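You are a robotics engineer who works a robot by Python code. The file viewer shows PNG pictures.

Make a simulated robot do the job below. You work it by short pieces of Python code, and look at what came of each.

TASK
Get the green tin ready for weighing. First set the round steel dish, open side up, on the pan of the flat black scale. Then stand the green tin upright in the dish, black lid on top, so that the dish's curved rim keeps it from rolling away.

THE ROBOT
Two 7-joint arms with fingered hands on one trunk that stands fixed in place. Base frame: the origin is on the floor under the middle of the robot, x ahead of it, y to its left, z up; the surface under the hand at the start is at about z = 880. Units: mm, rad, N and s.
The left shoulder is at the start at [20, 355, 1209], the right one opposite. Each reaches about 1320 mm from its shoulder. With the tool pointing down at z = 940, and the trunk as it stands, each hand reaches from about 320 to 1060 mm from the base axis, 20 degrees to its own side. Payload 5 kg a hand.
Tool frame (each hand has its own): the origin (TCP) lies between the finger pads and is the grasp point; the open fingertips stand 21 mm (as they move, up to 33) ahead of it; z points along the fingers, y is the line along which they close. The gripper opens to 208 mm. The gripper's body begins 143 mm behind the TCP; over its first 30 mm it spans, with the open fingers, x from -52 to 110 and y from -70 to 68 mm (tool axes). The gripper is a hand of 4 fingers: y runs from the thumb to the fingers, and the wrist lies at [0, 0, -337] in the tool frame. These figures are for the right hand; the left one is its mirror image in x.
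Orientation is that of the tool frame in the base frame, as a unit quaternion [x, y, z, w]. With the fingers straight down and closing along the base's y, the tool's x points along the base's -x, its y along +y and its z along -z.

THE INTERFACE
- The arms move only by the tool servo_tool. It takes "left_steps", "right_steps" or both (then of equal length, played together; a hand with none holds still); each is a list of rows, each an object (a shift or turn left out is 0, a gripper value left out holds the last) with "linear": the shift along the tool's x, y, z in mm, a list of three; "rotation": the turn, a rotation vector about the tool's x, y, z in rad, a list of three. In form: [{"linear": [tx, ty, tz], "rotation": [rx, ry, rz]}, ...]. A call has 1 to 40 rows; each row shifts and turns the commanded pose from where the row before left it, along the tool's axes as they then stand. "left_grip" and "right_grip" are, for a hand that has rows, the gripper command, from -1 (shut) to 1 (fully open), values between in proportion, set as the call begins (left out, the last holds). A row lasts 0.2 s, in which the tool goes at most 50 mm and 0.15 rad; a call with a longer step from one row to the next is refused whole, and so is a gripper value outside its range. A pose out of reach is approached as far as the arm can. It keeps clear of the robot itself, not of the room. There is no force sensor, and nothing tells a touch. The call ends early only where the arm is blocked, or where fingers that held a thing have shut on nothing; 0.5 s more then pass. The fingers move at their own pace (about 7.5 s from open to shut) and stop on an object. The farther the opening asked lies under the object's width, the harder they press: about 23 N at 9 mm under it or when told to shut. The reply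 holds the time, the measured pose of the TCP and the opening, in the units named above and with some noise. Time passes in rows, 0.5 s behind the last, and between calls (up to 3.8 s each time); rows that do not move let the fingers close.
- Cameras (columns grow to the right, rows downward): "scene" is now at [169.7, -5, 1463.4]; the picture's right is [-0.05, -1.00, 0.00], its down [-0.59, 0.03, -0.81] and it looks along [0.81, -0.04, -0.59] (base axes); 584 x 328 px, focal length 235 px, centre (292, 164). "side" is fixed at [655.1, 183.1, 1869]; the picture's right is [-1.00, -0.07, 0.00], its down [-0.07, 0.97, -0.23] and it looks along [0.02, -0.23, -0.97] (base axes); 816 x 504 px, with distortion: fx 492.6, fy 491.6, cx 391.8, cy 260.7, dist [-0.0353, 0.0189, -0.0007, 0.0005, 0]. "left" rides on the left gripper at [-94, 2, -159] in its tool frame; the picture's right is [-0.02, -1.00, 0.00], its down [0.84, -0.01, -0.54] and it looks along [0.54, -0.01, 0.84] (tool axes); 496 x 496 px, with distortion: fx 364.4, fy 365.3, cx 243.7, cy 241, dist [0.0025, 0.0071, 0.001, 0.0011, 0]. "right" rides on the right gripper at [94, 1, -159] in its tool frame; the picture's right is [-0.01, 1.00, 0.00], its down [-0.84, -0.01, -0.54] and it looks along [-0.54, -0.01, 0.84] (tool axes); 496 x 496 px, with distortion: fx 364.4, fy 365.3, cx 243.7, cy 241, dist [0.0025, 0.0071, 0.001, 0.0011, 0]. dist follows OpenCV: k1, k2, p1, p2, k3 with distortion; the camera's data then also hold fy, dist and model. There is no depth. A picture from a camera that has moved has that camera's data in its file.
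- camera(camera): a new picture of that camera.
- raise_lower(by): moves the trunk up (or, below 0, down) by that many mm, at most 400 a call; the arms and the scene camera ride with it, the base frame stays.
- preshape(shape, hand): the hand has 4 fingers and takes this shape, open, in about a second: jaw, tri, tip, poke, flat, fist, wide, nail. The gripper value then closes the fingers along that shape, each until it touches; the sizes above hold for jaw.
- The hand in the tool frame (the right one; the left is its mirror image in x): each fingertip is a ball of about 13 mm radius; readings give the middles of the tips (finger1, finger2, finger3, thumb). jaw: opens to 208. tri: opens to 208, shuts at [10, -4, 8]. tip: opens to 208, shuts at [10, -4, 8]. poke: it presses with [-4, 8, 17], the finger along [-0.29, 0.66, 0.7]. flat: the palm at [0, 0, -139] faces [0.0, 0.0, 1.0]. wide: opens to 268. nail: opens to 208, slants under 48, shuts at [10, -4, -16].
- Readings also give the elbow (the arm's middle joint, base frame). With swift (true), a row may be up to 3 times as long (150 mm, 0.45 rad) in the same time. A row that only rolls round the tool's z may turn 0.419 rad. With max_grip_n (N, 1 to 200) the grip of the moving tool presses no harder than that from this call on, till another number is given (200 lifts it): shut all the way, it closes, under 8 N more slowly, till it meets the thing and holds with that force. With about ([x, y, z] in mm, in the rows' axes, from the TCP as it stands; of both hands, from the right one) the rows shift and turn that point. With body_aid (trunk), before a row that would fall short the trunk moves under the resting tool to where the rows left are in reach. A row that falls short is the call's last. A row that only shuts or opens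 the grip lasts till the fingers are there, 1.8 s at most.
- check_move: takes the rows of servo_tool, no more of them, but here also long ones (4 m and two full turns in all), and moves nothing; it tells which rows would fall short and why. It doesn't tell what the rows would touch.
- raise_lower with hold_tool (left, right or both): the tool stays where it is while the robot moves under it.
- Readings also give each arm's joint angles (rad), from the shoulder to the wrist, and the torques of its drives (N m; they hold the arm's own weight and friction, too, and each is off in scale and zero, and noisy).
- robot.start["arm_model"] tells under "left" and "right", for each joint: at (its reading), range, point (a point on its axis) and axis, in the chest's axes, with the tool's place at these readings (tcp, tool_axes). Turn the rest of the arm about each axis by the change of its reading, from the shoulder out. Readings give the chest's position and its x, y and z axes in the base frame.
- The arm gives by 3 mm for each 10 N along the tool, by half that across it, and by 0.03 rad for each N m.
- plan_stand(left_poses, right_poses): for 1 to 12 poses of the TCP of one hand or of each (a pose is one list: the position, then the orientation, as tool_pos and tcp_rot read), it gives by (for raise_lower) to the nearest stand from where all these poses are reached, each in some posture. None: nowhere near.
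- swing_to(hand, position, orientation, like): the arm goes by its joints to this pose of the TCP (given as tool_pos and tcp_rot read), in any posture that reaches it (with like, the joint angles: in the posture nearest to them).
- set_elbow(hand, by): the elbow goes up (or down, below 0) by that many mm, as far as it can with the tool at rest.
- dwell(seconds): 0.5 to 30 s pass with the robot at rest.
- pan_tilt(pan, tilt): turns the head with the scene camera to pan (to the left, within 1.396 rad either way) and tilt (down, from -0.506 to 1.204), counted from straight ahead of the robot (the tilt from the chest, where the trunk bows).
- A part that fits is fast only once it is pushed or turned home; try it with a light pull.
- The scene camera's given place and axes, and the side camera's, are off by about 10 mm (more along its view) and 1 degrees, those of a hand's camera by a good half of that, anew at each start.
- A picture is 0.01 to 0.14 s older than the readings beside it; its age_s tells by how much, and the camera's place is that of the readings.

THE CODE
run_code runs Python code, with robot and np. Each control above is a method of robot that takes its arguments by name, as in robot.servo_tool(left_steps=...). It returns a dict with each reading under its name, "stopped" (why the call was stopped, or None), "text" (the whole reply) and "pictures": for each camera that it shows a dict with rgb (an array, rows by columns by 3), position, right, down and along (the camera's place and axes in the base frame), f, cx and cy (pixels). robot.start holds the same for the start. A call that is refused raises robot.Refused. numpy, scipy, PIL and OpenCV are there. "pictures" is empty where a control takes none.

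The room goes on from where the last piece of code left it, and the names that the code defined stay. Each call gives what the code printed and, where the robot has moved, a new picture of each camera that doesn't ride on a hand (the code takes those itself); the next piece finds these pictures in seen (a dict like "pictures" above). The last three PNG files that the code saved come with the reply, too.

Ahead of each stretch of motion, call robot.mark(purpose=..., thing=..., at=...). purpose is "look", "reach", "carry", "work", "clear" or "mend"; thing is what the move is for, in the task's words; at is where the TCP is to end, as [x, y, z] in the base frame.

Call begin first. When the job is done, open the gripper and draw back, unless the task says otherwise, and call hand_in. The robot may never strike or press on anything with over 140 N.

Request:
begin()

```text
The code runs in /workdir/runs/start0.
time_s: 0.0
left_tool_pos: [639.0, 219.0, 1118.7]
left_tcp_rot: [0.0, 1.0, 0.0, 0.0]
left_grip_width: 207.7
left_shape: jaw
left_fingertips: [[-28.1, 117.6, 7.9], [28.4, 116.8, 8.1], [29.4, -116.9, 7.8], [-28.9, -117.0, 7.4]]
left_joint angles: [1.745, 0.616, -1.299, 1.768, -1.346, 1.902, -0.361]
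left_joint torques: [61.34, 1.47, 20.32, -7.35, -0.07, -1.05, -0.89]
left_elbow: [449.7, 620.2, 1290.2]
right_tool_pos: [711.8, -179.1, 1098.7]
right_tcp_rot: [0.0, 1.0, -0.001, 0.0]
right_grip_width: 208.1
right_shape: jaw
right_fingertips: [[29.2, 116.0, 9.9], [-28.9, 116.1, 8.3], [-29.0, -115.8, 9.9], [29.3, -117.1, 7.4]]
right_joint angles: [2.419, 0.291, -2.382, 1.562, -0.703, 1.237, 2.339]
right_joint torques: [57.47, 0.33, 19.73, -22.82, -0.62, 0.11, 0.15]
right_elbow: [368.3, -478.0, 1561.1]
trunk travel left (down, up): [-586.0, 35.0]
chest position: [-0.2, -0.5, 1208.7]
chest axes: [[1.0, 0.0, -0.0004], [0.0, 1.0, 0.0], [0.0004, 0.0, 1.0]]
head pan, tilt: [-0.049, 0.628]
at 0 s; pictures: scene, side
```

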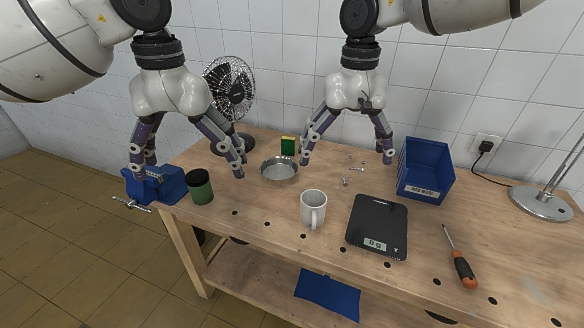

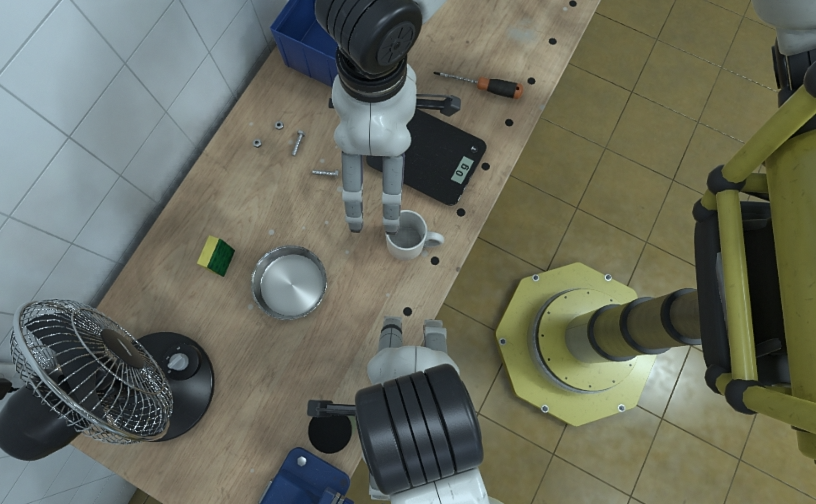

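```python
from PIL import Image
import cv2, json
print(robot.start.keys())
P={}
for c in ['scene','side','left','right']:
    r=robot.camera(camera=c)
    p=r['pictures'][c]; P[c]=p
    print(c,{k:v for k,v in p.items() if k!='rgb'})
def save(p,name,box=None,s=3):
    im=Image.fromarray(np.asarray(p['rgb']).astype(np.uint8))
    if box: im=im.crop(box)
    im=im.resize((int(im.width*s),int(im.height*s)),Image.LANCZOS); im.save(name)
save(P['scene'],'a.png',(130,100,490,300),4)
save(P['left'],'b.png',None,2)
save(P['right'],'c.png',None,2)
print(robot.start['arm_model'])
```

```text
dict_keys(['stopped', 'text', 'time_s', 'left_tool_pos', 'left_tcp_rot', 'left_grip_width', 'left_shape', 'left_fingertips', 'left_joint angles', 'left_joint torques', 'left_elbow', 'right_tool_pos', 'right_tcp_rot', 'right_grip_width', 'right_shape', 'right_fingertips', 'right_joint angles', 'right_joint torques', 'right_elbow', 'trunk travel left (down, up)', 'chest position', 'chest axes', 'head pan, tilt', 'pictures', 'arm_model'])
scene {'position': array([ 169.7,   -5. , 1463.4]), 'right': array([-0.0497, -0.9988,  0.    ]), 'down': array([-0.5875,  0.0292, -0.8087]), 'along': array([ 0.8077, -0.0402, -0.5882]), 'f': 235.3, 'cx': 292.0, 'cy': 164.0, 'age_s': 0.099}
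side {'position': array([ 655.1,  183.1, 1869. ]), 'right': array([-0.9975, -0.0701,  0.    ]), 'down': array([-0.0681,  0.9696, -0.235 ]), 'along': array([ 0.0165, -0.2344, -0.972 ]), 'f': 492.6, 'cx': 391.8, 'cy': 260.7, 'fy': 491.6, 'dist': array([-0.0353,  0.0189, -0.0007,  0.0005,  0.    ]), 'model': 'radial', 'age_s': 0.107}
left {'position': array([ 732.7,  221.3, 1277.3]), 'right': array([ 1.500e-02, -9.999e-01, -4.000e-04]), 'down': array([-0.8429, -0.0129,  0.5379]), 'along': array([-0.5378, -0.0077, -0.843 ]), 'f': 364.4, 'cx': 243.7, 'cy': 241.0, 'fy': 365.3, 'dist': array([0.0025, 0.0071, 0.001 , 0.0011, 0.    ]), 'model': 'radial', 'age_s': 0.117}
right {'position': array([ 616.3, -177.6, 1257.7]), 'right': array([0.0154, 0.9999, 0.001 ]), 'down': array([ 0.8426, -0.0135,  0.5383]), 'along': array([ 0.5383, -0.0075, -0.8427]), 'f': 364.4, 'cx': 243.7, 'cy': 241.0, 'fy': 365.3, 'dist': array([0.0025, 0.0071, 0.001 , 0.0011, 0.    ]), 'model': 'radial', 'age_s': 0.101}
{'left': {'at': [1.7462, 0.61662, -1.2987, 1.76872, -1.34617, 1.90328, -0.36041], 'range': [[-1.15192, 2.96706], [-0.40143, 2.56563], [-2.56563, 2.56563], [0.03491, 2.51327], [-2.86234, 2.86234], [-2.00713, 2.00713], [-3.00197, 3.00197]], 'point': [[20.0, 268.6, 0.0], [20.0, 355.3, 0.0], [142.9, 443.7, 21.8], [448.1, 620.8, 86.0], [531.3, 503.0, 143.0], [638.0, 220.2, 247.5], [638.1, 220.1, 192.5]], 'axis': [[0.0, -1.0, 0.0], [-0.1744, 0.0, 0.9847], [-0.8034, -0.5782, -0.1423], [0.321, -0.2192, -0.9214], [-0.3338, 0.8842, -0.3267], [0.9355, 0.3532, 0.0002], [-0.0003, 0.0003, 1.0]], 'slides': [False, False, False, False, False, False, False], 'tcp': [638.2, 220.1, -89.7], 'tool_axes': [[-1.0, -0.0006, -0.0003], [-0.0006, 1.0, -0.0003], [0.0003, -0.0003, -1.0]]}, 'right': {'at': [2.41833, 0.29077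, -2.38255, 1.56277, -0.70354, 1.23796, 2.33944], 'range': [[-1.15192, 2.96706], [-0.40143, 2.56563], [-2.56563, 2.56563], [0.03491, 2.51327], [-2.86234, 2.86234], [-2.00713, 2.00713], [-3.00197, 3.00197]], 'point': [[20.0, -268.6, 0.0], [20.0, -355.3, 0.0], [117.0, -399.2, 109.8], [368.2, -476.9, 353.6], [493.9, -388.9, 331.3], [711.2, -178.7, 226.9], [711.3, -178.7, 171.9]], 'axis': [[0.0, -1.0, 0.0], [0.7497, 0.0, -0.6618], [0.634, -0.2867, 0.7182], [-0.3782, 0.6951, 0.6114], [0.6795, 0.657, -0.3265], [-0.6951, 0.7189, -0.0002], [0.0003, 0.0001, -1.0]], 'slides': [False, False, False, False, False, False, False], 'tcp': [711.3, -178.7, -110.3], 'tool_axes': [[-1.0, 0.0001, -0.0003], [0.0001, 1.0, 0.0001], [0.0003, 0.0001, -1.0]]}}
at 0 s; pictures: a.png, b.png, c.png
```

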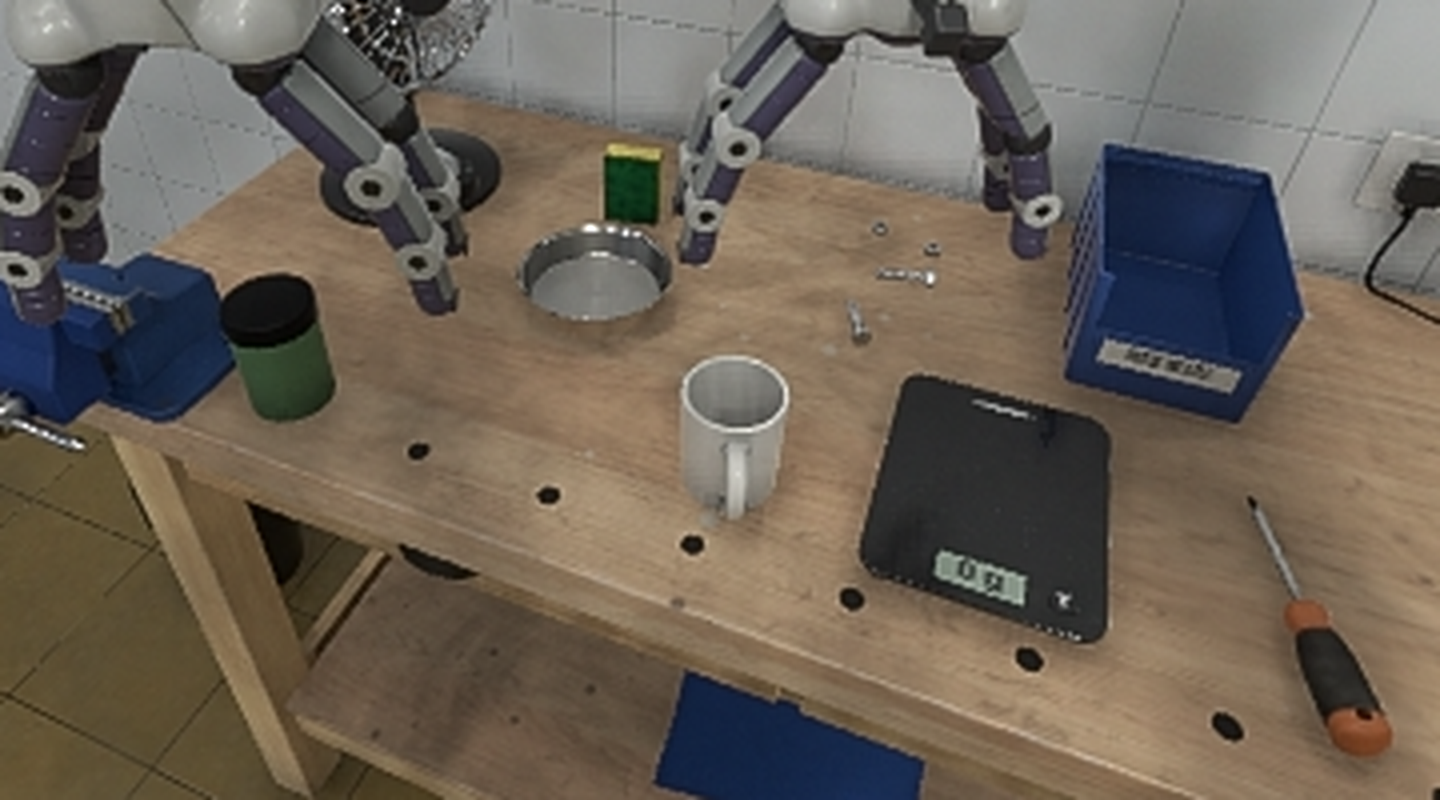

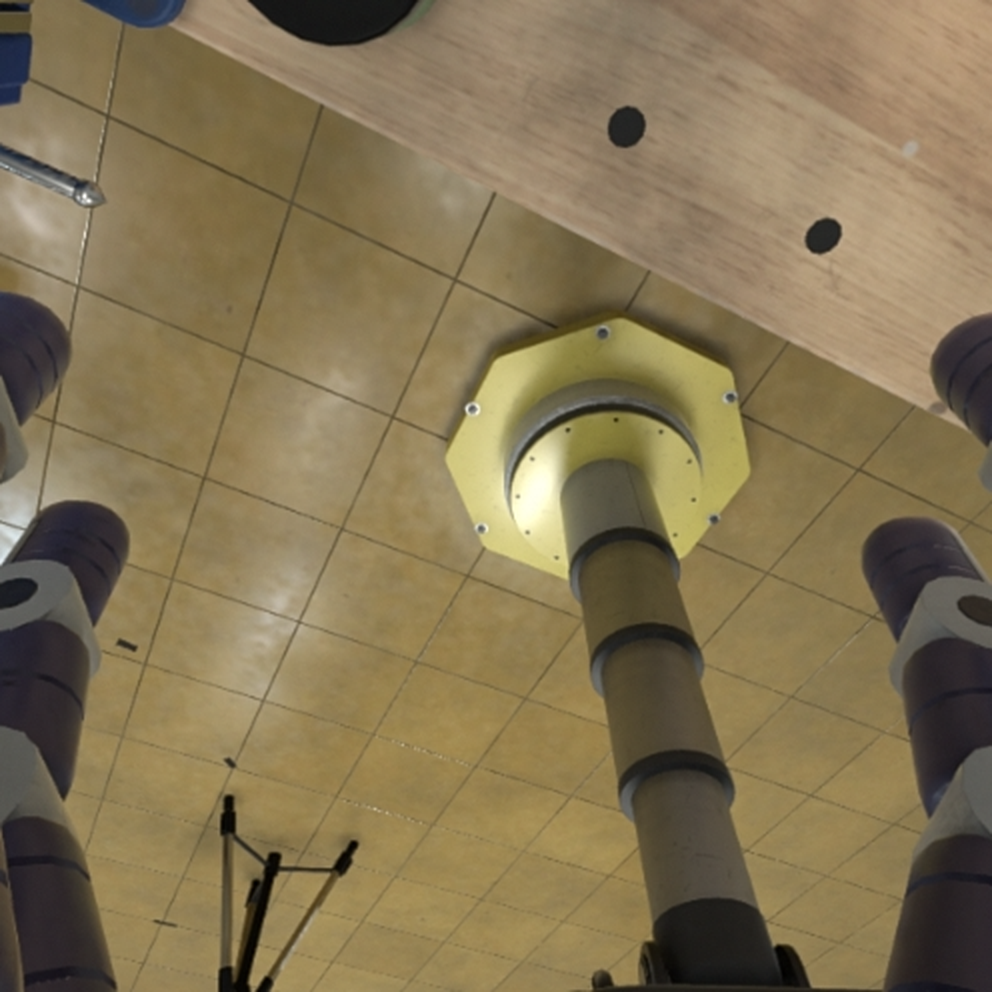

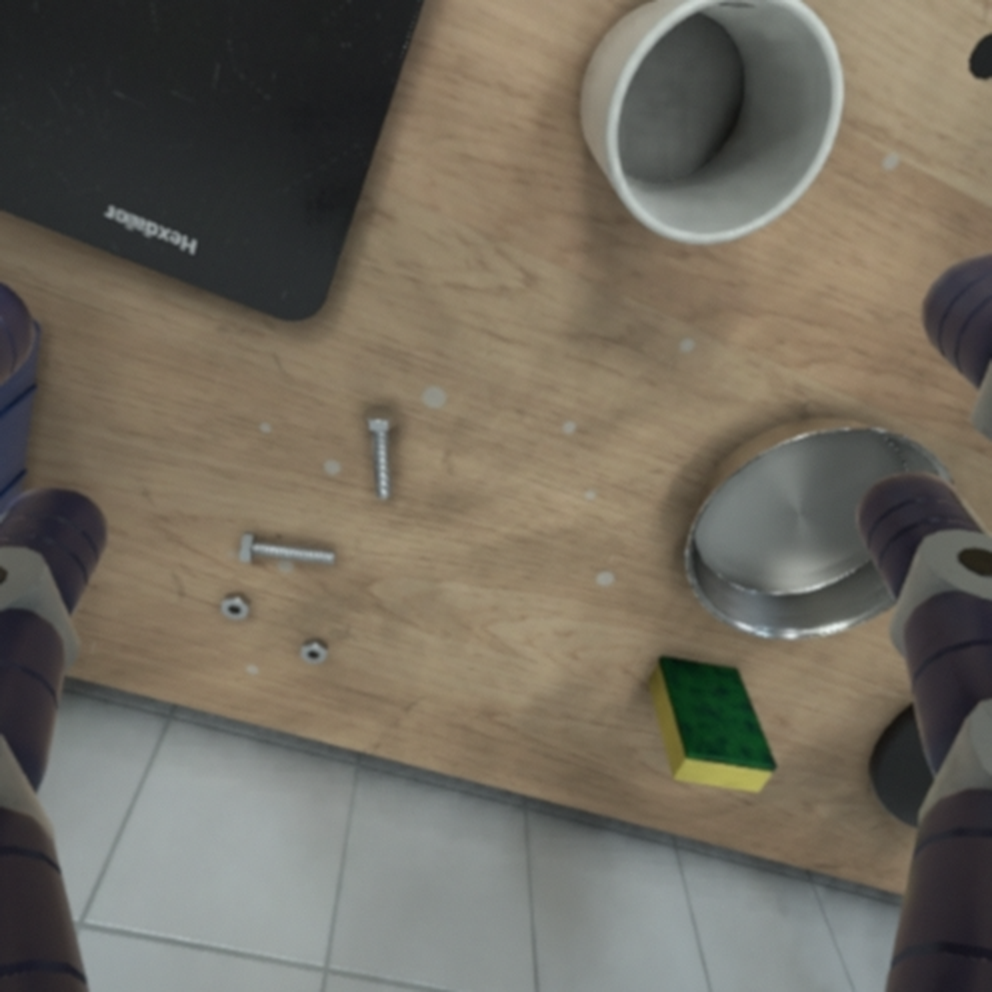

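```python
def ray(p,u,v):
    fx=p['f']; fy=p.get('fy',fx)
    K=np.array([[fx,0,p['cx']],[0,fy,p['cy']],[0,0,1.]])
    d=np.array(p.get('dist',np.zeros(5)),float)
    x,y=cv2.undistortPoints(np.array([[[u,v]]],float),K,d)[0,0]
    r=x*np.array(p['right'])+y*np.array(p['down'])+np.array(p['along'])
    return np.array(p['position'],float), r/np.linalg.norm(r)
def onz(p,u,v,z):
    o,r=ray(p,u,v); return o+r*(z-o[2])/r[2]
def proj(p,X):
    X=np.atleast_2d(X)-np.array(p['position'])
    C=np.stack([X@p['right'],X@p['down'],X@p['along']],1)
    fx=p['f']; fy=p.get('fy',fx)
    K=np.array([[fx,0,p['cx']],[0,fy,p['cy']],[0,0,1.]])
    d=np.array(p.get('dist',np.zeros(5)),float)
    return cv2.projectPoints(C.astype(float),np.zeros(3),np.zeros(3),K,d)[0][:,0]
def tri(obs):
    A=np.zeros((3,3));b=np.zeros(3);R=[]
    for p,u,v in obs:
        o,r=ray(p,u,v);M=np.eye(3)-np.outer(r,r);A+=M;b+=M@o;R.append((o,M))
    X=np.linalg.solve(A,b)
    return X,[round(float(np.linalg.norm(M@(X-o))),1) for o,M in R]
save(P['side'],'a.png',(180,90,540,350),4)
save(P['side'],'b.png',(220,300,480,504),5)
save(P['scene'],'c.png',(170,140,330,240),9)
```

```text
at 0 s; pictures: a.png, b.png, c.png
```

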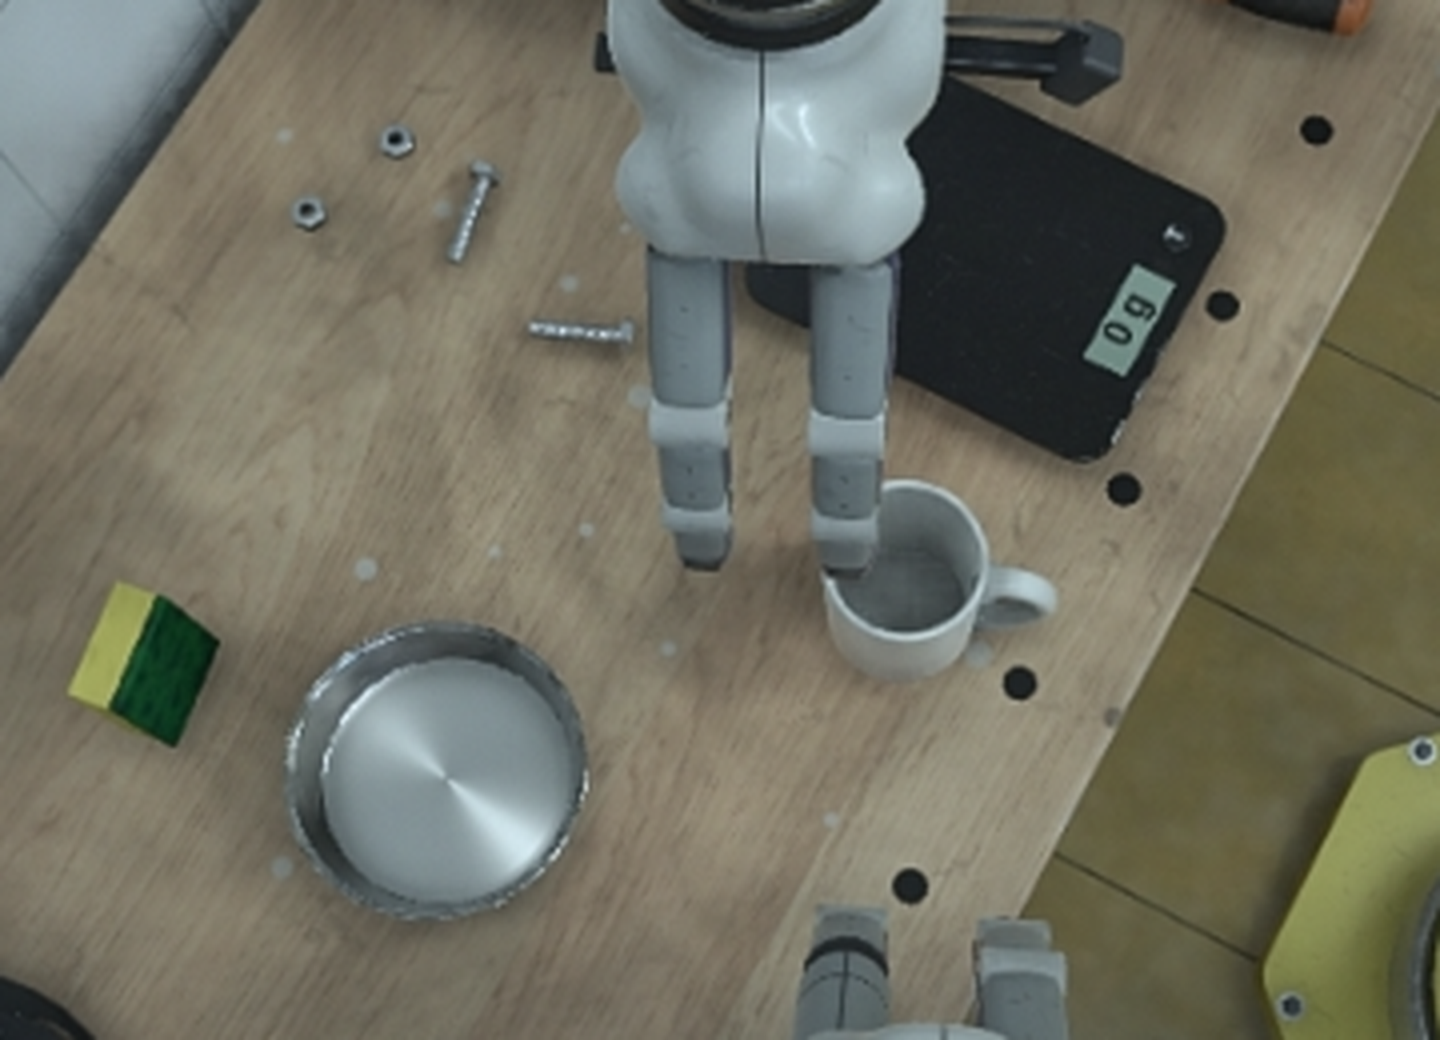

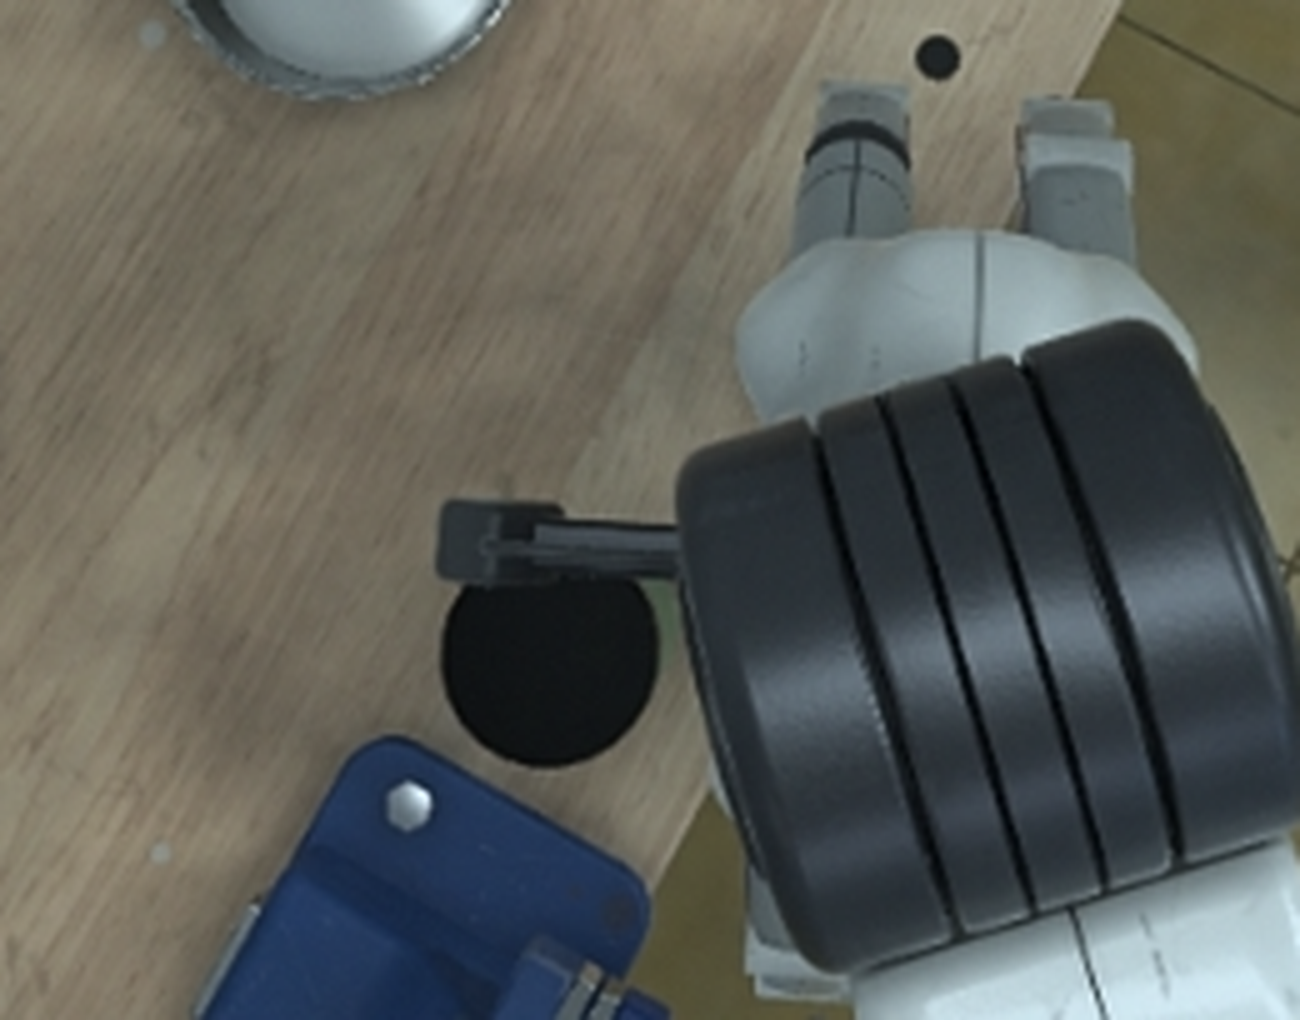

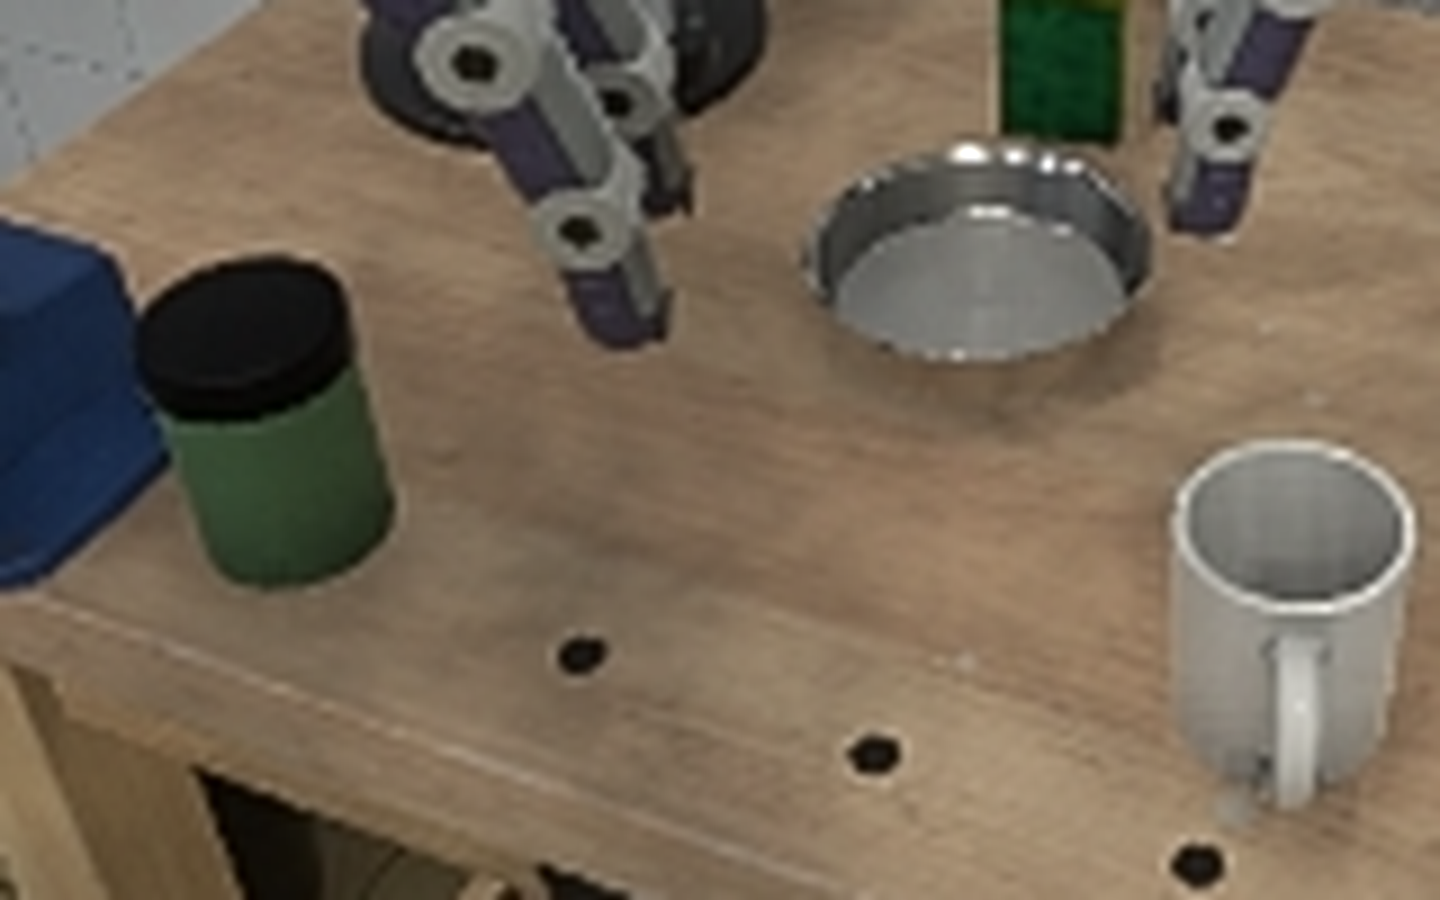

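```python
from scipy.optimize import least_squares
from scipy.spatial.transform import Rotation as Rot
sc4=lambda x,y:(130+x/4,100+y/4); sc9=lambda x,y:(170+x/9,140+y/9); sd4=lambda x,y:(180+x/4,90+y/4); h2=lambda x,y:(x/2,y/2)
obs={'scene':dict(h1=sc9(582,655),h2=sc9(874,755),h3=sc9(1198,864),h4=sc4(851,598),h5=sc4(1029,659),h6=sc4(1227,726),A=sc9(963,661),B=sc4(678,603),C=sc9(1316,398),G=sc4(829,350),n1=sc4(932,248),n2=sc4(880,229)),
'side':dict(h2=sd4(910,886),h3=sd4(1019,683),h4=sd4(1123,489),h5=sd4(1222,305),h6=sd4(1316,130),A=sd4(831,821),B=sd4(1111,716),C=sd4(668,649),D=sd4(587,530),E=sd4(494,552),F=sd4(366,569),G=sd4(640,397),H=sd4(569,283),I=sd4(626,229),J=sd4(285,135),n1=sd4(397,141),n2=sd4(309,213)),
'left':dict(h1=h2(626,127),h2=h2(823,236),A=h2(910,149),B=h2(938,408)),
'right':dict(A=h2(891,161),C=h2(687,345),D=h2(569,428),E=h2(590,494),F=h2(605,578),G=h2(434,397),H=h2(332,467),I=h2(265,427),J=h2(252,669),n1=h2(235,607),n2=h2(314,652))}
names=sorted({k for o in obs.values() for k in o})
for n in names:
    o=[(P[c],*obs[c][n]) for c in obs if n in obs[c]]
    X,e=tri(o); print(n,X.round(1),e,[ (c,onz(P[c],*obs[c][n],880)[:2].round()) for c in obs if n in obs[c]])
def adj(p,d):
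    q=dict(p); R=Rot.from_rotvec(d[3:6]).as_matrix()
    q['position']=np.array(p['position'])+d[:3]
    for k in('right','down','along'): q[k]=R@np.array(p[k])
    return q
cams=list(obs)
sig={'scene':(7,.012),'side':(7,.012),'left':(3.5,.006),'right':(3.5,.006)}
def res(x):
    r=[];zt=x[24]
    for i,c in enumerate(cams):
        d=x[6*i:6*i+6];q=adj(P[c],d)
        r+=list(d[:3]/sig[c][0])+list(d[3:]/sig[c][1])
        for n,uv in obs[c].items():
            j=names.index(n);X=np.r_[x[25+2*j:27+2*j],zt+(4 if n[0]=='n' else 0)]
            r+=list((proj(q,X)[0]-uv)/0.4)
    r.append((zt-880)/8)
    return np.array(r)
x0=np.r_[np.zeros(24),880,np.concatenate([tri([(P[c],*obs[c][n]) for c in obs if n in obs[c]])[0][:2] for n in names])]
s=least_squares(res,x0,x_scale='jac')
print(s.cost,s.x[24]);print(s.x[:24].reshape(4,6).round(4))
cov=np.linalg.inv(s.jac.T@s.jac);print(np.sqrt(np.diag(cov))[24:29])
Q={c:adj(P[c],s.x[6*i:6*i+6]) for i,c in enumerate(cams)}
D={c:s.x[6*i:6*i+6] for i,c in enumerate(cams)}
LM={n:s.x[25+2*j:27+2*j] for j,n in enumerate(names)}
print({n:v.round(1) for n,v in LM.items()})
```

```text
A [679.1  15.7 892.2] [6.4, 5.6, 2.0, 6.6] [('scene', array([699.,  18.])), ('side', array([675.,  17.])), ('left', array([679.,  10.])), ('right', array([678.,  15.]))]
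B [542.3 -43.  898.9] [2.5, 4.7, 3.4] [('scene', array([558., -45.])), ('side', array([535., -47.])), ('left', array([537., -54.]))]
C [756.1 -85.  936.9] [32.2, 31.7, 8.4] [('scene', array([ 837., -130.])), ('side', array([766., -67.])), ('right', array([770., -70.]))]
D [ 816.9 -130.6  881.5] [3.5, 3.5] [('side', array([ 814., -129.])), ('right', array([ 821., -132.]))]
E [ 864.4 -115.4  880.2] [3.2, 3.2] [('side', array([ 862., -113.])), ('right', array([ 867., -117.]))]
F [ 930.2 -101.4  882. ] [3.5, 3.5] [('side', array([928., -99.])), ('right', array([ 935., -103.]))]
G [ 792.8 -202.5  896.1] [4.5, 3.7, 6.8] [('scene', array([ 815., -205.])), ('side', array([ 794., -205.])), ('right', array([ 799., -211.]))]
H [ 839.5 -270.1  885.2] [4.0, 4.0] [('side', array([ 839., -268.])), ('right', array([ 845., -275.]))]
I [ 811.6 -304.3  886.1] [4.4, 4.4] [('side', array([ 811., -303.])), ('right', array([ 817., -311.]))]
J [1003.7 -346.6  890.2] [4.5, 4.5] [('side', array([1006., -347.])), ('right', array([1017., -356.]))]
h1 [690.5 153.5 898.2] [2.3, 2.3] [('scene', array([708., 156.])), ('left', array([688., 153.]))]
h2 [638.1  49.  899.4] [3.2, 5.0, 3.4] [('scene', array([657.,  49.])), ('side', array([633.,  48.])), ('left', array([637.,  42.]))]
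h3 [585.6 -56.  907.3] [1.2, 1.2] [('scene', array([606., -60.])), ('side', array([583., -62.]))]
h4 [ 537.1 -160.   908.4] [0.9, 0.9] [('scene', array([ 556., -167.])), ('side', array([ 534., -171.]))]
h5 [ 488.9 -264.5  908.1] [2.5, 2.5] [('scene', array([ 504., -275.])), ('side', array([ 484., -280.]))]
h6 [ 441.2 -368.4  908.2] [4.4, 4.4] [('scene', array([ 454., -381.])), ('side', array([ 434., -390.]))]
n1 [ 936.5 -338.3  903.3] [4.3, 3.1, 7.1] [('scene', array([ 970., -348.])), ('side', array([ 943., -347.])), ('right', array([ 957., -357.]))]
n2 [ 981.4 -295.6  897.9] [3.3, 3.5, 6.3] [('scene', array([1008., -302.])), ('side', array([ 986., -300.])), ('right', array([1001., -308.]))]
865.2622282873373 888.0153921607654
[[-4.74800e+00  7.00120e+00  1.17880e+01 -9.10000e-03  2.21000e-02
   8.40000e-03]
 [ 7.60900e-01 -1.25288e+01 -4.21300e+00  1.16000e-02 -5.50000e-03
  -1.11000e-02]
 [-2.91830e+00  2.64280e+00  1.60550e+00  5.00000e-03 -3.60000e-03
   9.00000e-04]
 [ 3.91530e+00 -1.26010e+00 -5.03330e+00  2.20000e-02  4.90000e-03
  -2.30000e-03]]
[3.96357027 2.65900629 2.72567184 2.78524718 2.87753672]
{'A': array([679.2,  18. ]), 'B': array([539.7, -43.3]), 'C': array([768.8, -69.8]), 'D': array([ 815.7, -127.6]), 'E': array([ 861.4, -113. ]), 'F': array([926.8, -99.6]), 'G': array([ 794.1, -202.3]), 'H': array([ 837.2, -264.6]), 'I': array([ 809.9, -298.4]), 'J': array([ 999.9, -342.2]), 'h1': array([686.7, 158.5]), 'h2': array([637.1,  49.9]), 'h3': array([587.4, -56.8]), 'h4': array([ 538. , -163.7]), 'h5': array([ 488.4, -270.6]), 'h6': array([ 439.1, -377.3]), 'n1': array([ 938.2, -339.8]), 'n2': array([ 980.4, -294.7])}
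at 0 s; pictures: none, as the robot has not moved
```

```python
obs['scene']['D']=obs['scene'].pop('C')
s=least_squares(res,x0,x_scale='jac')
print(s.cost,s.x[24]);np.set_printoptions(suppress=True);print(s.x[:24].reshape(4,6).round(4))
cov=np.linalg.inv(s.jac.T@s.jac);print(np.sqrt(np.diag(cov))[24:29])
Q={c:adj(P[c],s.x[6*i:6*i+6]) for i,c in enumerate(cams)}
D={c:s.x[6*i:6*i+6] for i,c in enumerate(cams)}
LM={n:s.x[25+2*j:27+2*j] for j,n in enumerate(names)}
ZT=s.x[24]
print({n:v.round(1) for n,v in LM.items()})
save(P['side'],'a.png',(240,235,340,335),10)
save(P['right'],'b.png',(330,190,496,340),7)
save(P['scene'],'c.png',(335,180,425,270),11)
```

```text
10.139234455899423 889.1842458397741
[[-10.5882  -0.2941   9.3046  -0.0072   0.0069   0.0038]
 [ -1.2343  -1.4821  -3.5061  -0.0027  -0.0079  -0.0036]
 [ -0.0899  -0.996   -1.6911   0.0001   0.0006   0.0021]
 [  3.0454   1.4401  -1.5165   0.0086  -0.0008  -0.0036]]
[3.95462016 2.65505931 2.72350613 2.77905044 2.88355743]
{'A': array([680.9,  14.7]), 'B': array([542.2, -48. ]), 'C': array([770.1, -68.7]), 'D': array([ 818.6, -129.9]), 'E': array([ 864.6, -115.1]), 'F': array([ 930.6, -101.6]), 'G': array([ 797.4, -205.7]), 'H': array([ 841.5, -268.5]), 'I': array([ 813.9, -302.8]), 'J': array([1007.6, -347.7]), 'h1': array([688.6, 153.3]), 'h2': array([639.3,  45.5]), 'h3': array([590. , -62.3]), 'h4': array([ 540.6, -170.1]), 'h5': array([ 490.8, -278. ]), 'h6': array([ 441.4, -385.6]), 'n1': array([ 944.8, -345.7]), 'n2': array([ 987.2, -299.7])}
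at 0 s; pictures: a.png, b.png, c.png
```

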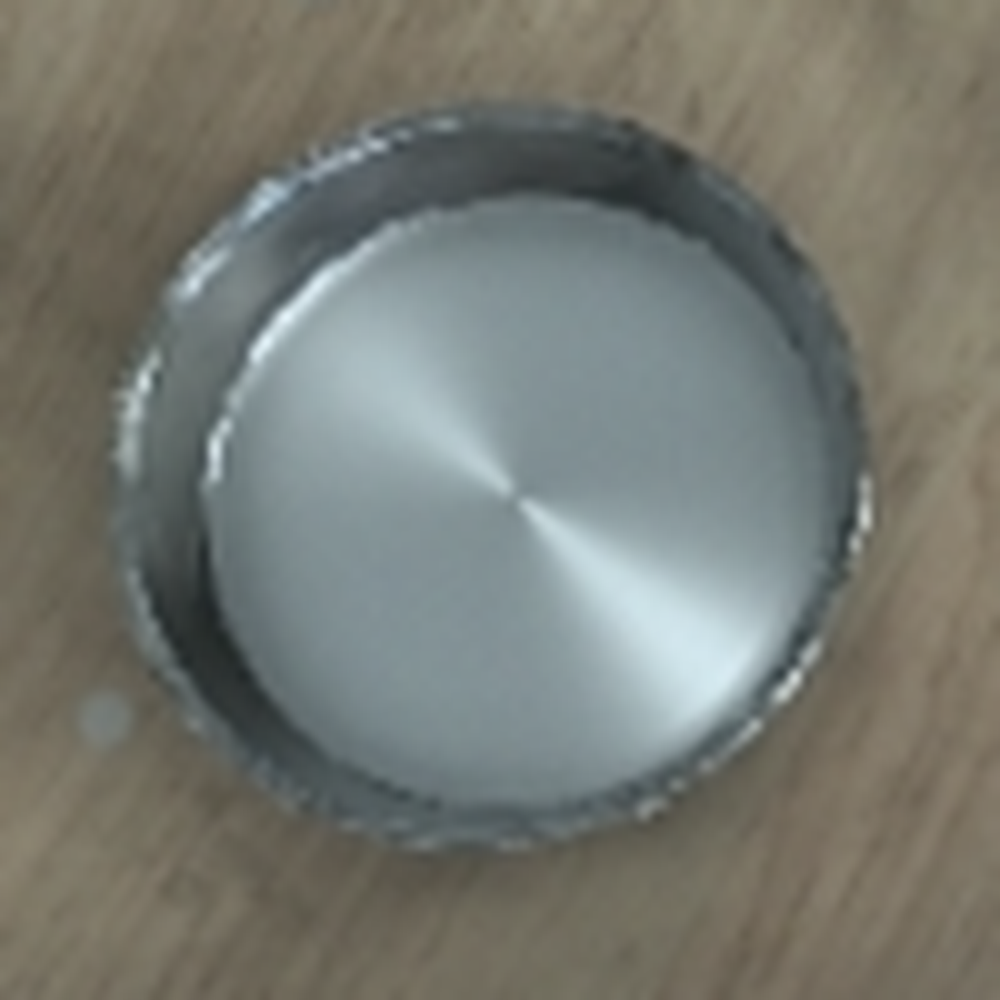

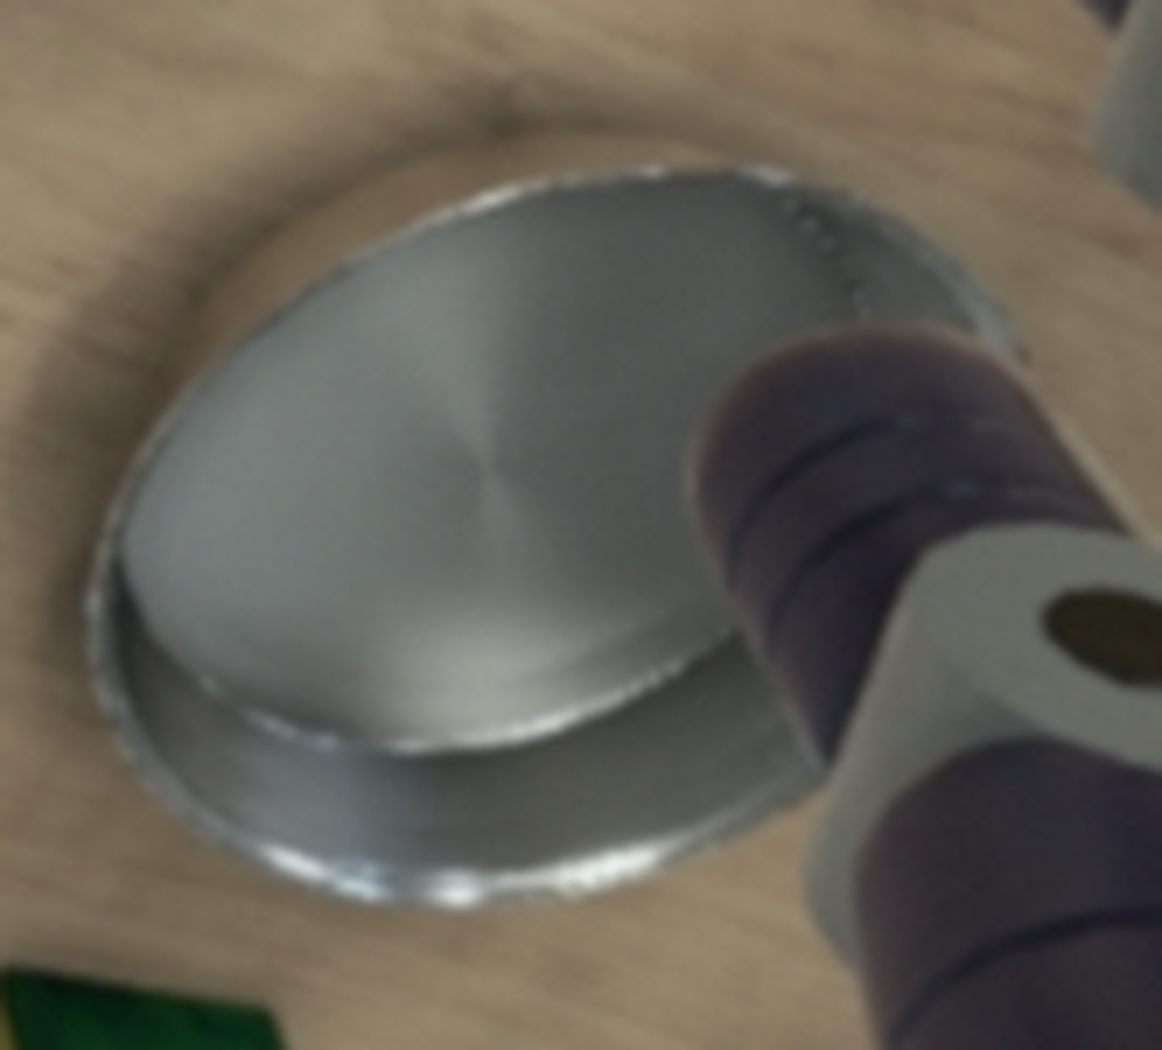

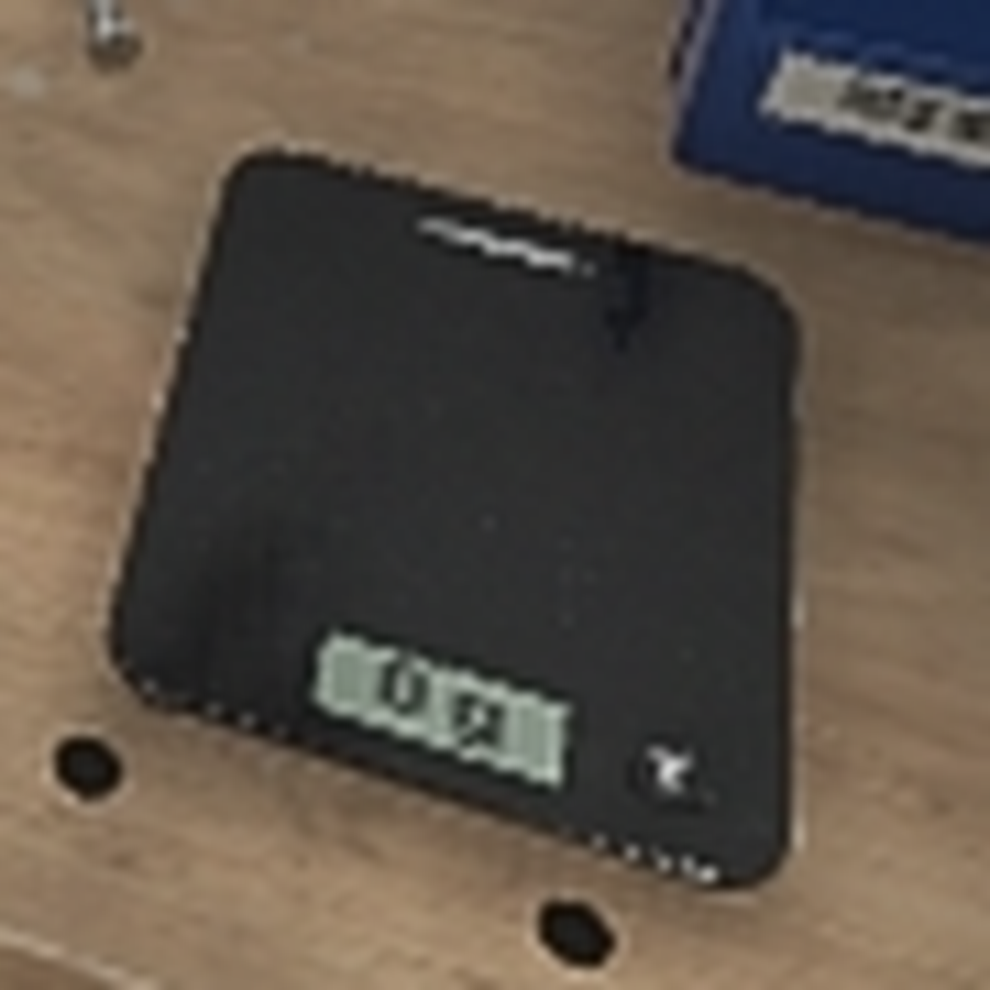

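```python
def fitcirc(ob,x0,fixz=None):
    def f(x):
        z=x[2] if fixz is None else fixz
        return [np.linalg.norm(onz(p,u,v,z)[:2]-x[:2])-x[3] for p,u,v in ob]
    s=least_squares(f,x0); return s.x.round(1),np.round(s.fun,1)
sd10=lambda x,y:(Q['side'],240+x/10,235+y/10); r7=lambda x,y:(Q['right'],330+x/7,190+y/7); S9=lambda x,y:(Q['scene'],*sc9(x,y))
S11=lambda x,y:(Q['scene'],335+x/11,180+y/11); D4=lambda x,y:(Q['side'],*sd4(x,y)); D5=lambda x,y:(Q['side'],220+x/5,300+y/5)
L2=lambda x,y:(Q['left'],x/2,y/2);R2=lambda x,y:(Q['right'],x/2,y/2)
print('dish floor centre',tri([sd10(517,498),r7(490,465)]))
print('rim',fitcirc([sd10(*a) for a in[(500,98),(112,480),(490,851),(876,490),(250,190),(770,210),(770,730),(220,750)]]+[r7(*a) for a in[(85,620),(450,907),(680,165),(300,290),(940,245),(700,848),(180,820)]]+[S9(*a) for a in[(802,262),(990,140),(1156,250),(970,362)]],[860,0,920,70]))
print('floor',fitcirc([sd10(*a) for a in[(520,195),(208,500),(510,803),(828,500),(300,295),(740,275)]]+[r7(*a) for a in[(430,745),(125,560),(700,650),(250,710)]]+[S9(*a) for a in[(990,212),(835,295),(1128,290)]],[860,0,890,60]))
print('lid',fitcirc([D5(*a) for a in[(441,655),(548,768),(660,655),(470,730),(630,730),(462,592),(640,592)]]+[S9(*a) for a in[(270,257),(137,345),(200,272),(345,300),(220,385),(310,355)]]+[L2(*a) for a in[(335,45),(255,5),(290,35),(380,35)]],[770,290,990,38]))
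print('tin base',fitcirc([S9(*a) for a in[(222,572),(280,590),(340,576),(385,540)]],[770,290,890,38],fixz=ZT))
print('mug',fitcirc([S9(*a) for a in[(1290,438),(1172,520),(1300,615),(1418,530)]]+[R2(*a) for a in[(700,244),(843,90),(607,130),(800,195),(640,220)]]+[D4(*a) for a in[(910,479),(990,560),(905,643)]],[620,-110,990,40]))
print('disp',tri([S11(325,632),D4(1084,356)]),tri([S11(570,705),D4(1136,263)]),tri([S11(562,787),D4(1176,284)]),tri([S11(310,708),D4(1124,377)]))
print('T',tri([S11(670,770),D4(1175,236)]),'logo',tri([S11(500,245),R2(151,229)]))
for z in (905,):
  for n,a in dict(far=[(300,150),(740,265)],right=[(801,340),(793,830)],near=[(700,885),(160,705)],left=[(110,620),(220,190)]).items():
    print(n,[onz(*S11(*b),z).round(1) for b in a])
  print([onz(*D4(*b),z).round(1) for b in [(950,75),(1205,196),(1222,250),(1110,445),(1060,457),(900,375),(765,308)]])
  print([onz(*R2(*b),z).round(1) for b in [(0,210),(275,318),(328,295),(422,0)]])
```

```text
dish floor centre (array([873.27785918,   8.79009894, 900.91500675]), [0.2, 0.2])
rim (array([872.1,   8.1, 932.1,  74.4]), array([-0.5, -0.5,  0.7,  0.6,  0.4, -1.3,  1.8,  0.1,  0.6, -1.1, -0.7,
       -0.6, -1.5, -3.2, -0.5, -0.2,  4.5,  0.2,  1.3]))
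floor (array([872.6,   8. , 902.7,  62.1]), array([-0.4,  0.4,  0. , -0.3, -0.3, -0.4, -0.7, -0.2, -1.1, -0.8,  1.3,
        0.9,  1.6]))
lid (array([759.7, 270.8, 991.4,  36.5]), array([ 0.6,  1. ,  0.9,  0.1,  0.9, -0.3, -0.5,  0.2, -2.1, -0.5, -0.1,
       -0.5,  0.2, -0.1, -0.2,  0.6, -0.1]))
tin base (array([ 759.6,  269.5, -322.4,   34.2]), array([ 0. , -0.1,  0.1, -0. ]))
mug (array([651.8, -95. , 983.3,  39.9]), array([ 0.6, -0.8,  0.7,  0.9,  0.3, -0.2, -1.3, -0.3, -0.2,  0. , -0.4,
        0.6]))
disp (array([ 565.24316467, -235.85639731,  906.84050444]), [0.3, 0.3]) (array([ 539.92734626, -290.27384099,  908.42175067]), [0.1, 0.1]) (array([ 518.28638777, -280.49805006,  906.64999682]), [0.2, 0.2]) (array([ 543.86474022, -225.94616863,  905.48886498]), [0.3, 0.3])
T (array([ 519.88411439, -307.09051021,  909.55697021]), [0.5, 0.5]) logo (array([ 699.77130608, -329.76609936,  907.47035893]), [0.5, 0.5])
far [array([ 745.5, -281.6,  905. ]), array([ 691. , -400.4,  905. ])]
right [array([ 660.8, -405.5,  905. ]), array([ 505.5, -333.5,  905. ])]
near [array([ 492.2, -304.9,  905. ]), array([ 546.5, -188. ,  905. ])]
left [array([ 572.4, -181.1,  905. ]), array([ 728.7, -251.5,  905. ])]
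[array([ 643.9, -397.1,  905. ]), array([ 503.9, -333.3,  905. ]), array([ 494.2, -302.3,  905. ]), array([ 549.8, -188.3,  905. ]), array([ 575.3, -180. ,  905. ]), array([ 660.5, -220.1,  905. ]), array([ 733.8, -253.5,  905. ])]
[array([ 690.6, -397.9,  905. ]), array([ 744.4, -281.3,  905. ]), array([ 733.4, -253.3,  905. ]), array([ 614. , -199.1,  905. ])]
at 0 s; pictures: none, as the robot has not moved
```

```python
print('dish outer foot',[np.linalg.norm(onz(*r7(*a),ZT)[:2]-[872.5,8.2]).round(1) for a in[(200,290),(400,160),(600,130)]])
S4=lambda x,y:(Q['scene'],*sc4(x,y))
print('bin',[onz(*S4(*a),ZT).round() for a in[(1066,376),(1238,421)]],'sponge',[onz(*S4(*a),ZT).round() for a in[(604,220),(658,224)]])
print('vise base',[onz(*D5(*a),ZT+12).round() for a in[(400,735),(645,890)]])
print('vise jaw',tri([D5(590,965),S4(125,305)]))
from scipy.interpolate import CubicSpline
ST=robot.start
def pose(h): return np.array(ST[h+'_tool_pos'],float),Rot.from_quat(ST[h+'_tcp_rot'])
DOWN=Rot.from_quat([0,1,0,0])
def yaw(a): return Rot.from_euler('z',a,degrees=True)*DOWN
def path(p0,pts,rad=60):
    W=[np.array(p0,float)]+[np.array(p,float) for p in pts];out=[W[0]]
    for i in range(1,len(W)-1):
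        a,b,c=W[i-1],W[i],W[i+1];la=np.linalg.norm(b-a);lc=np.linalg.norm(c-b)
        s=b+(a-b)/la*min(rad,la*.5);e=b+(c-b)/lc*min(rad,lc*.5)
        out+=[(1-t)**2*s+2*t*(1-t)*b+t*t*e for t in np.linspace(0,1,20)]
    out.append(W[-1]);return np.array(out)
def rows(h,pts,R1=None,v=35,rad=60,n=None,start=None,rspan=(0,1)):
    p0,R0=start or pose(h);R1=R1 or R0
    C=path(p0,pts,rad);d=np.r_[0,np.cumsum(np.linalg.norm(np.diff(C,axis=0),axis=1))]
    rv=(R0.inv()*R1).as_rotvec()
    if n is None: n=int(max(np.ceil(d[-1]/v),np.ceil(np.linalg.norm(rv)/.11/(rspan[1]-rspan[0]))))+2
    w=np.array([min(1,(i+1)/3,(n-i)/3) for i in range(n)]);t=np.cumsum(w)/w.sum()
    out=[];p=p0;R=R0
    for k in t:
        q=np.array([np.interp(k*d[-1],d,C[:,j]) for j in range(3)]);Rn=R0*Rot.from_rotvec(rv*np.clip((k-rspan[0])/(rspan[1]-rspan[0]),0,1))
        out.append({'linear':R.inv().apply(q-p).tolist(),'rotation':(R.inv()*Rn).as_rotvec().tolist()});p=q;R=Rn
    return out
def g(w): return float(np.clip(w/104-1,-1,1))
def show(h):
    print('stopped',ST['stopped'],'t',ST['time_s'])
    for k in('tool_pos','tcp_rot','grip_width','fingertips','joint angles','joint torques','elbow'): print(' ',h,k,ST[h+'_'+k])
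def go(h,rw,grip=None,**kw):
    global ST
    a={h+'_steps':rw};a.update(kw)
    if grip is not None:a[h+'_grip']=grip
    ST=robot.servo_tool(**a);show(h);return ST
Z=[{'linear':[0,0,0],'rotation':[0,0,0]}]
print(robot.check_move(right_steps=rows('right',[[872,8,1010],[872,8,930],[872,8,1060],[634,-300,1060],[634,-300,948]],DOWN,v=45))['text'])
for a in(0,-30,-60,-90,60):
    rw=rows('left',[[760,270,1070]],yaw(a),v=45)+rows('left',[[760,270,970]],start=(np.array([760,270,1070.]),yaw(a)),v=50)
    print(a,robot.check_move(left_steps=rw)['text'])
```

```text
dish outer foot [np.float64(57.2), np.float64(56.3), np.float64(58.1)]
bin [array([ 755., -412.,  889.]), array([ 696., -536.,  889.])] sponge [array([1018.,   -1.,  889.]), array([1008.,  -60.,  889.])]
vise base [array([824., 314., 901.]), array([728., 361., 901.])]
vise jaw (array([ 735.04998531,  365.1586364 , 1011.54007504]), [0.7, 0.7])
every row is in reach
right fingertips at the last pose, as now bent (base frame): [[605.0, -183.0, 938.0], [663.0, -183.0, 938.0], [663.0, -415.0, 938.0], [605.0, -416.0, 939.0]]
0 every row is in reach
left fingertips at the last pose, as now bent (base frame): [[788.0, 388.0, 962.0], [730.0, 388.0, 962.0], [730.0, 154.0, 962.0], [788.0, 154.0, 962.0]]
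-30 every row is in reach
left fingertips at the last pose, as now bent (base frame): [[843.0, 358.0, 962.0], [793.0, 387.0, 962.0], [676.0, 184.0, 962.0], [726.0, 155.0, 962.0]]
-60 every row is in reach
left fingertips at the last pose, as now bent (base frame): [[875.0, 305.0, 962.0], [846.0, 355.0, 962.0], [643.0, 238.0, 962.0], [672.0, 187.0, 962.0]]
-90 every row is in reach
left fingertips at the last pose, as now bent (base frame): [[876.0, 242.0, 963.0], [876.0, 300.0, 962.0], [642.0, 300.0, 963.0], [642.0, 242.0, 963.0]]
60 every row is in reach
left fingertips at the last pose, as now bent (base frame): [[672.0, 355.0, 962.0], [643.0, 304.0, 962.0], [846.0, 188.0, 962.0], [875.0, 238.0, 962.0]]
at 0 s; pictures: scene, side
```

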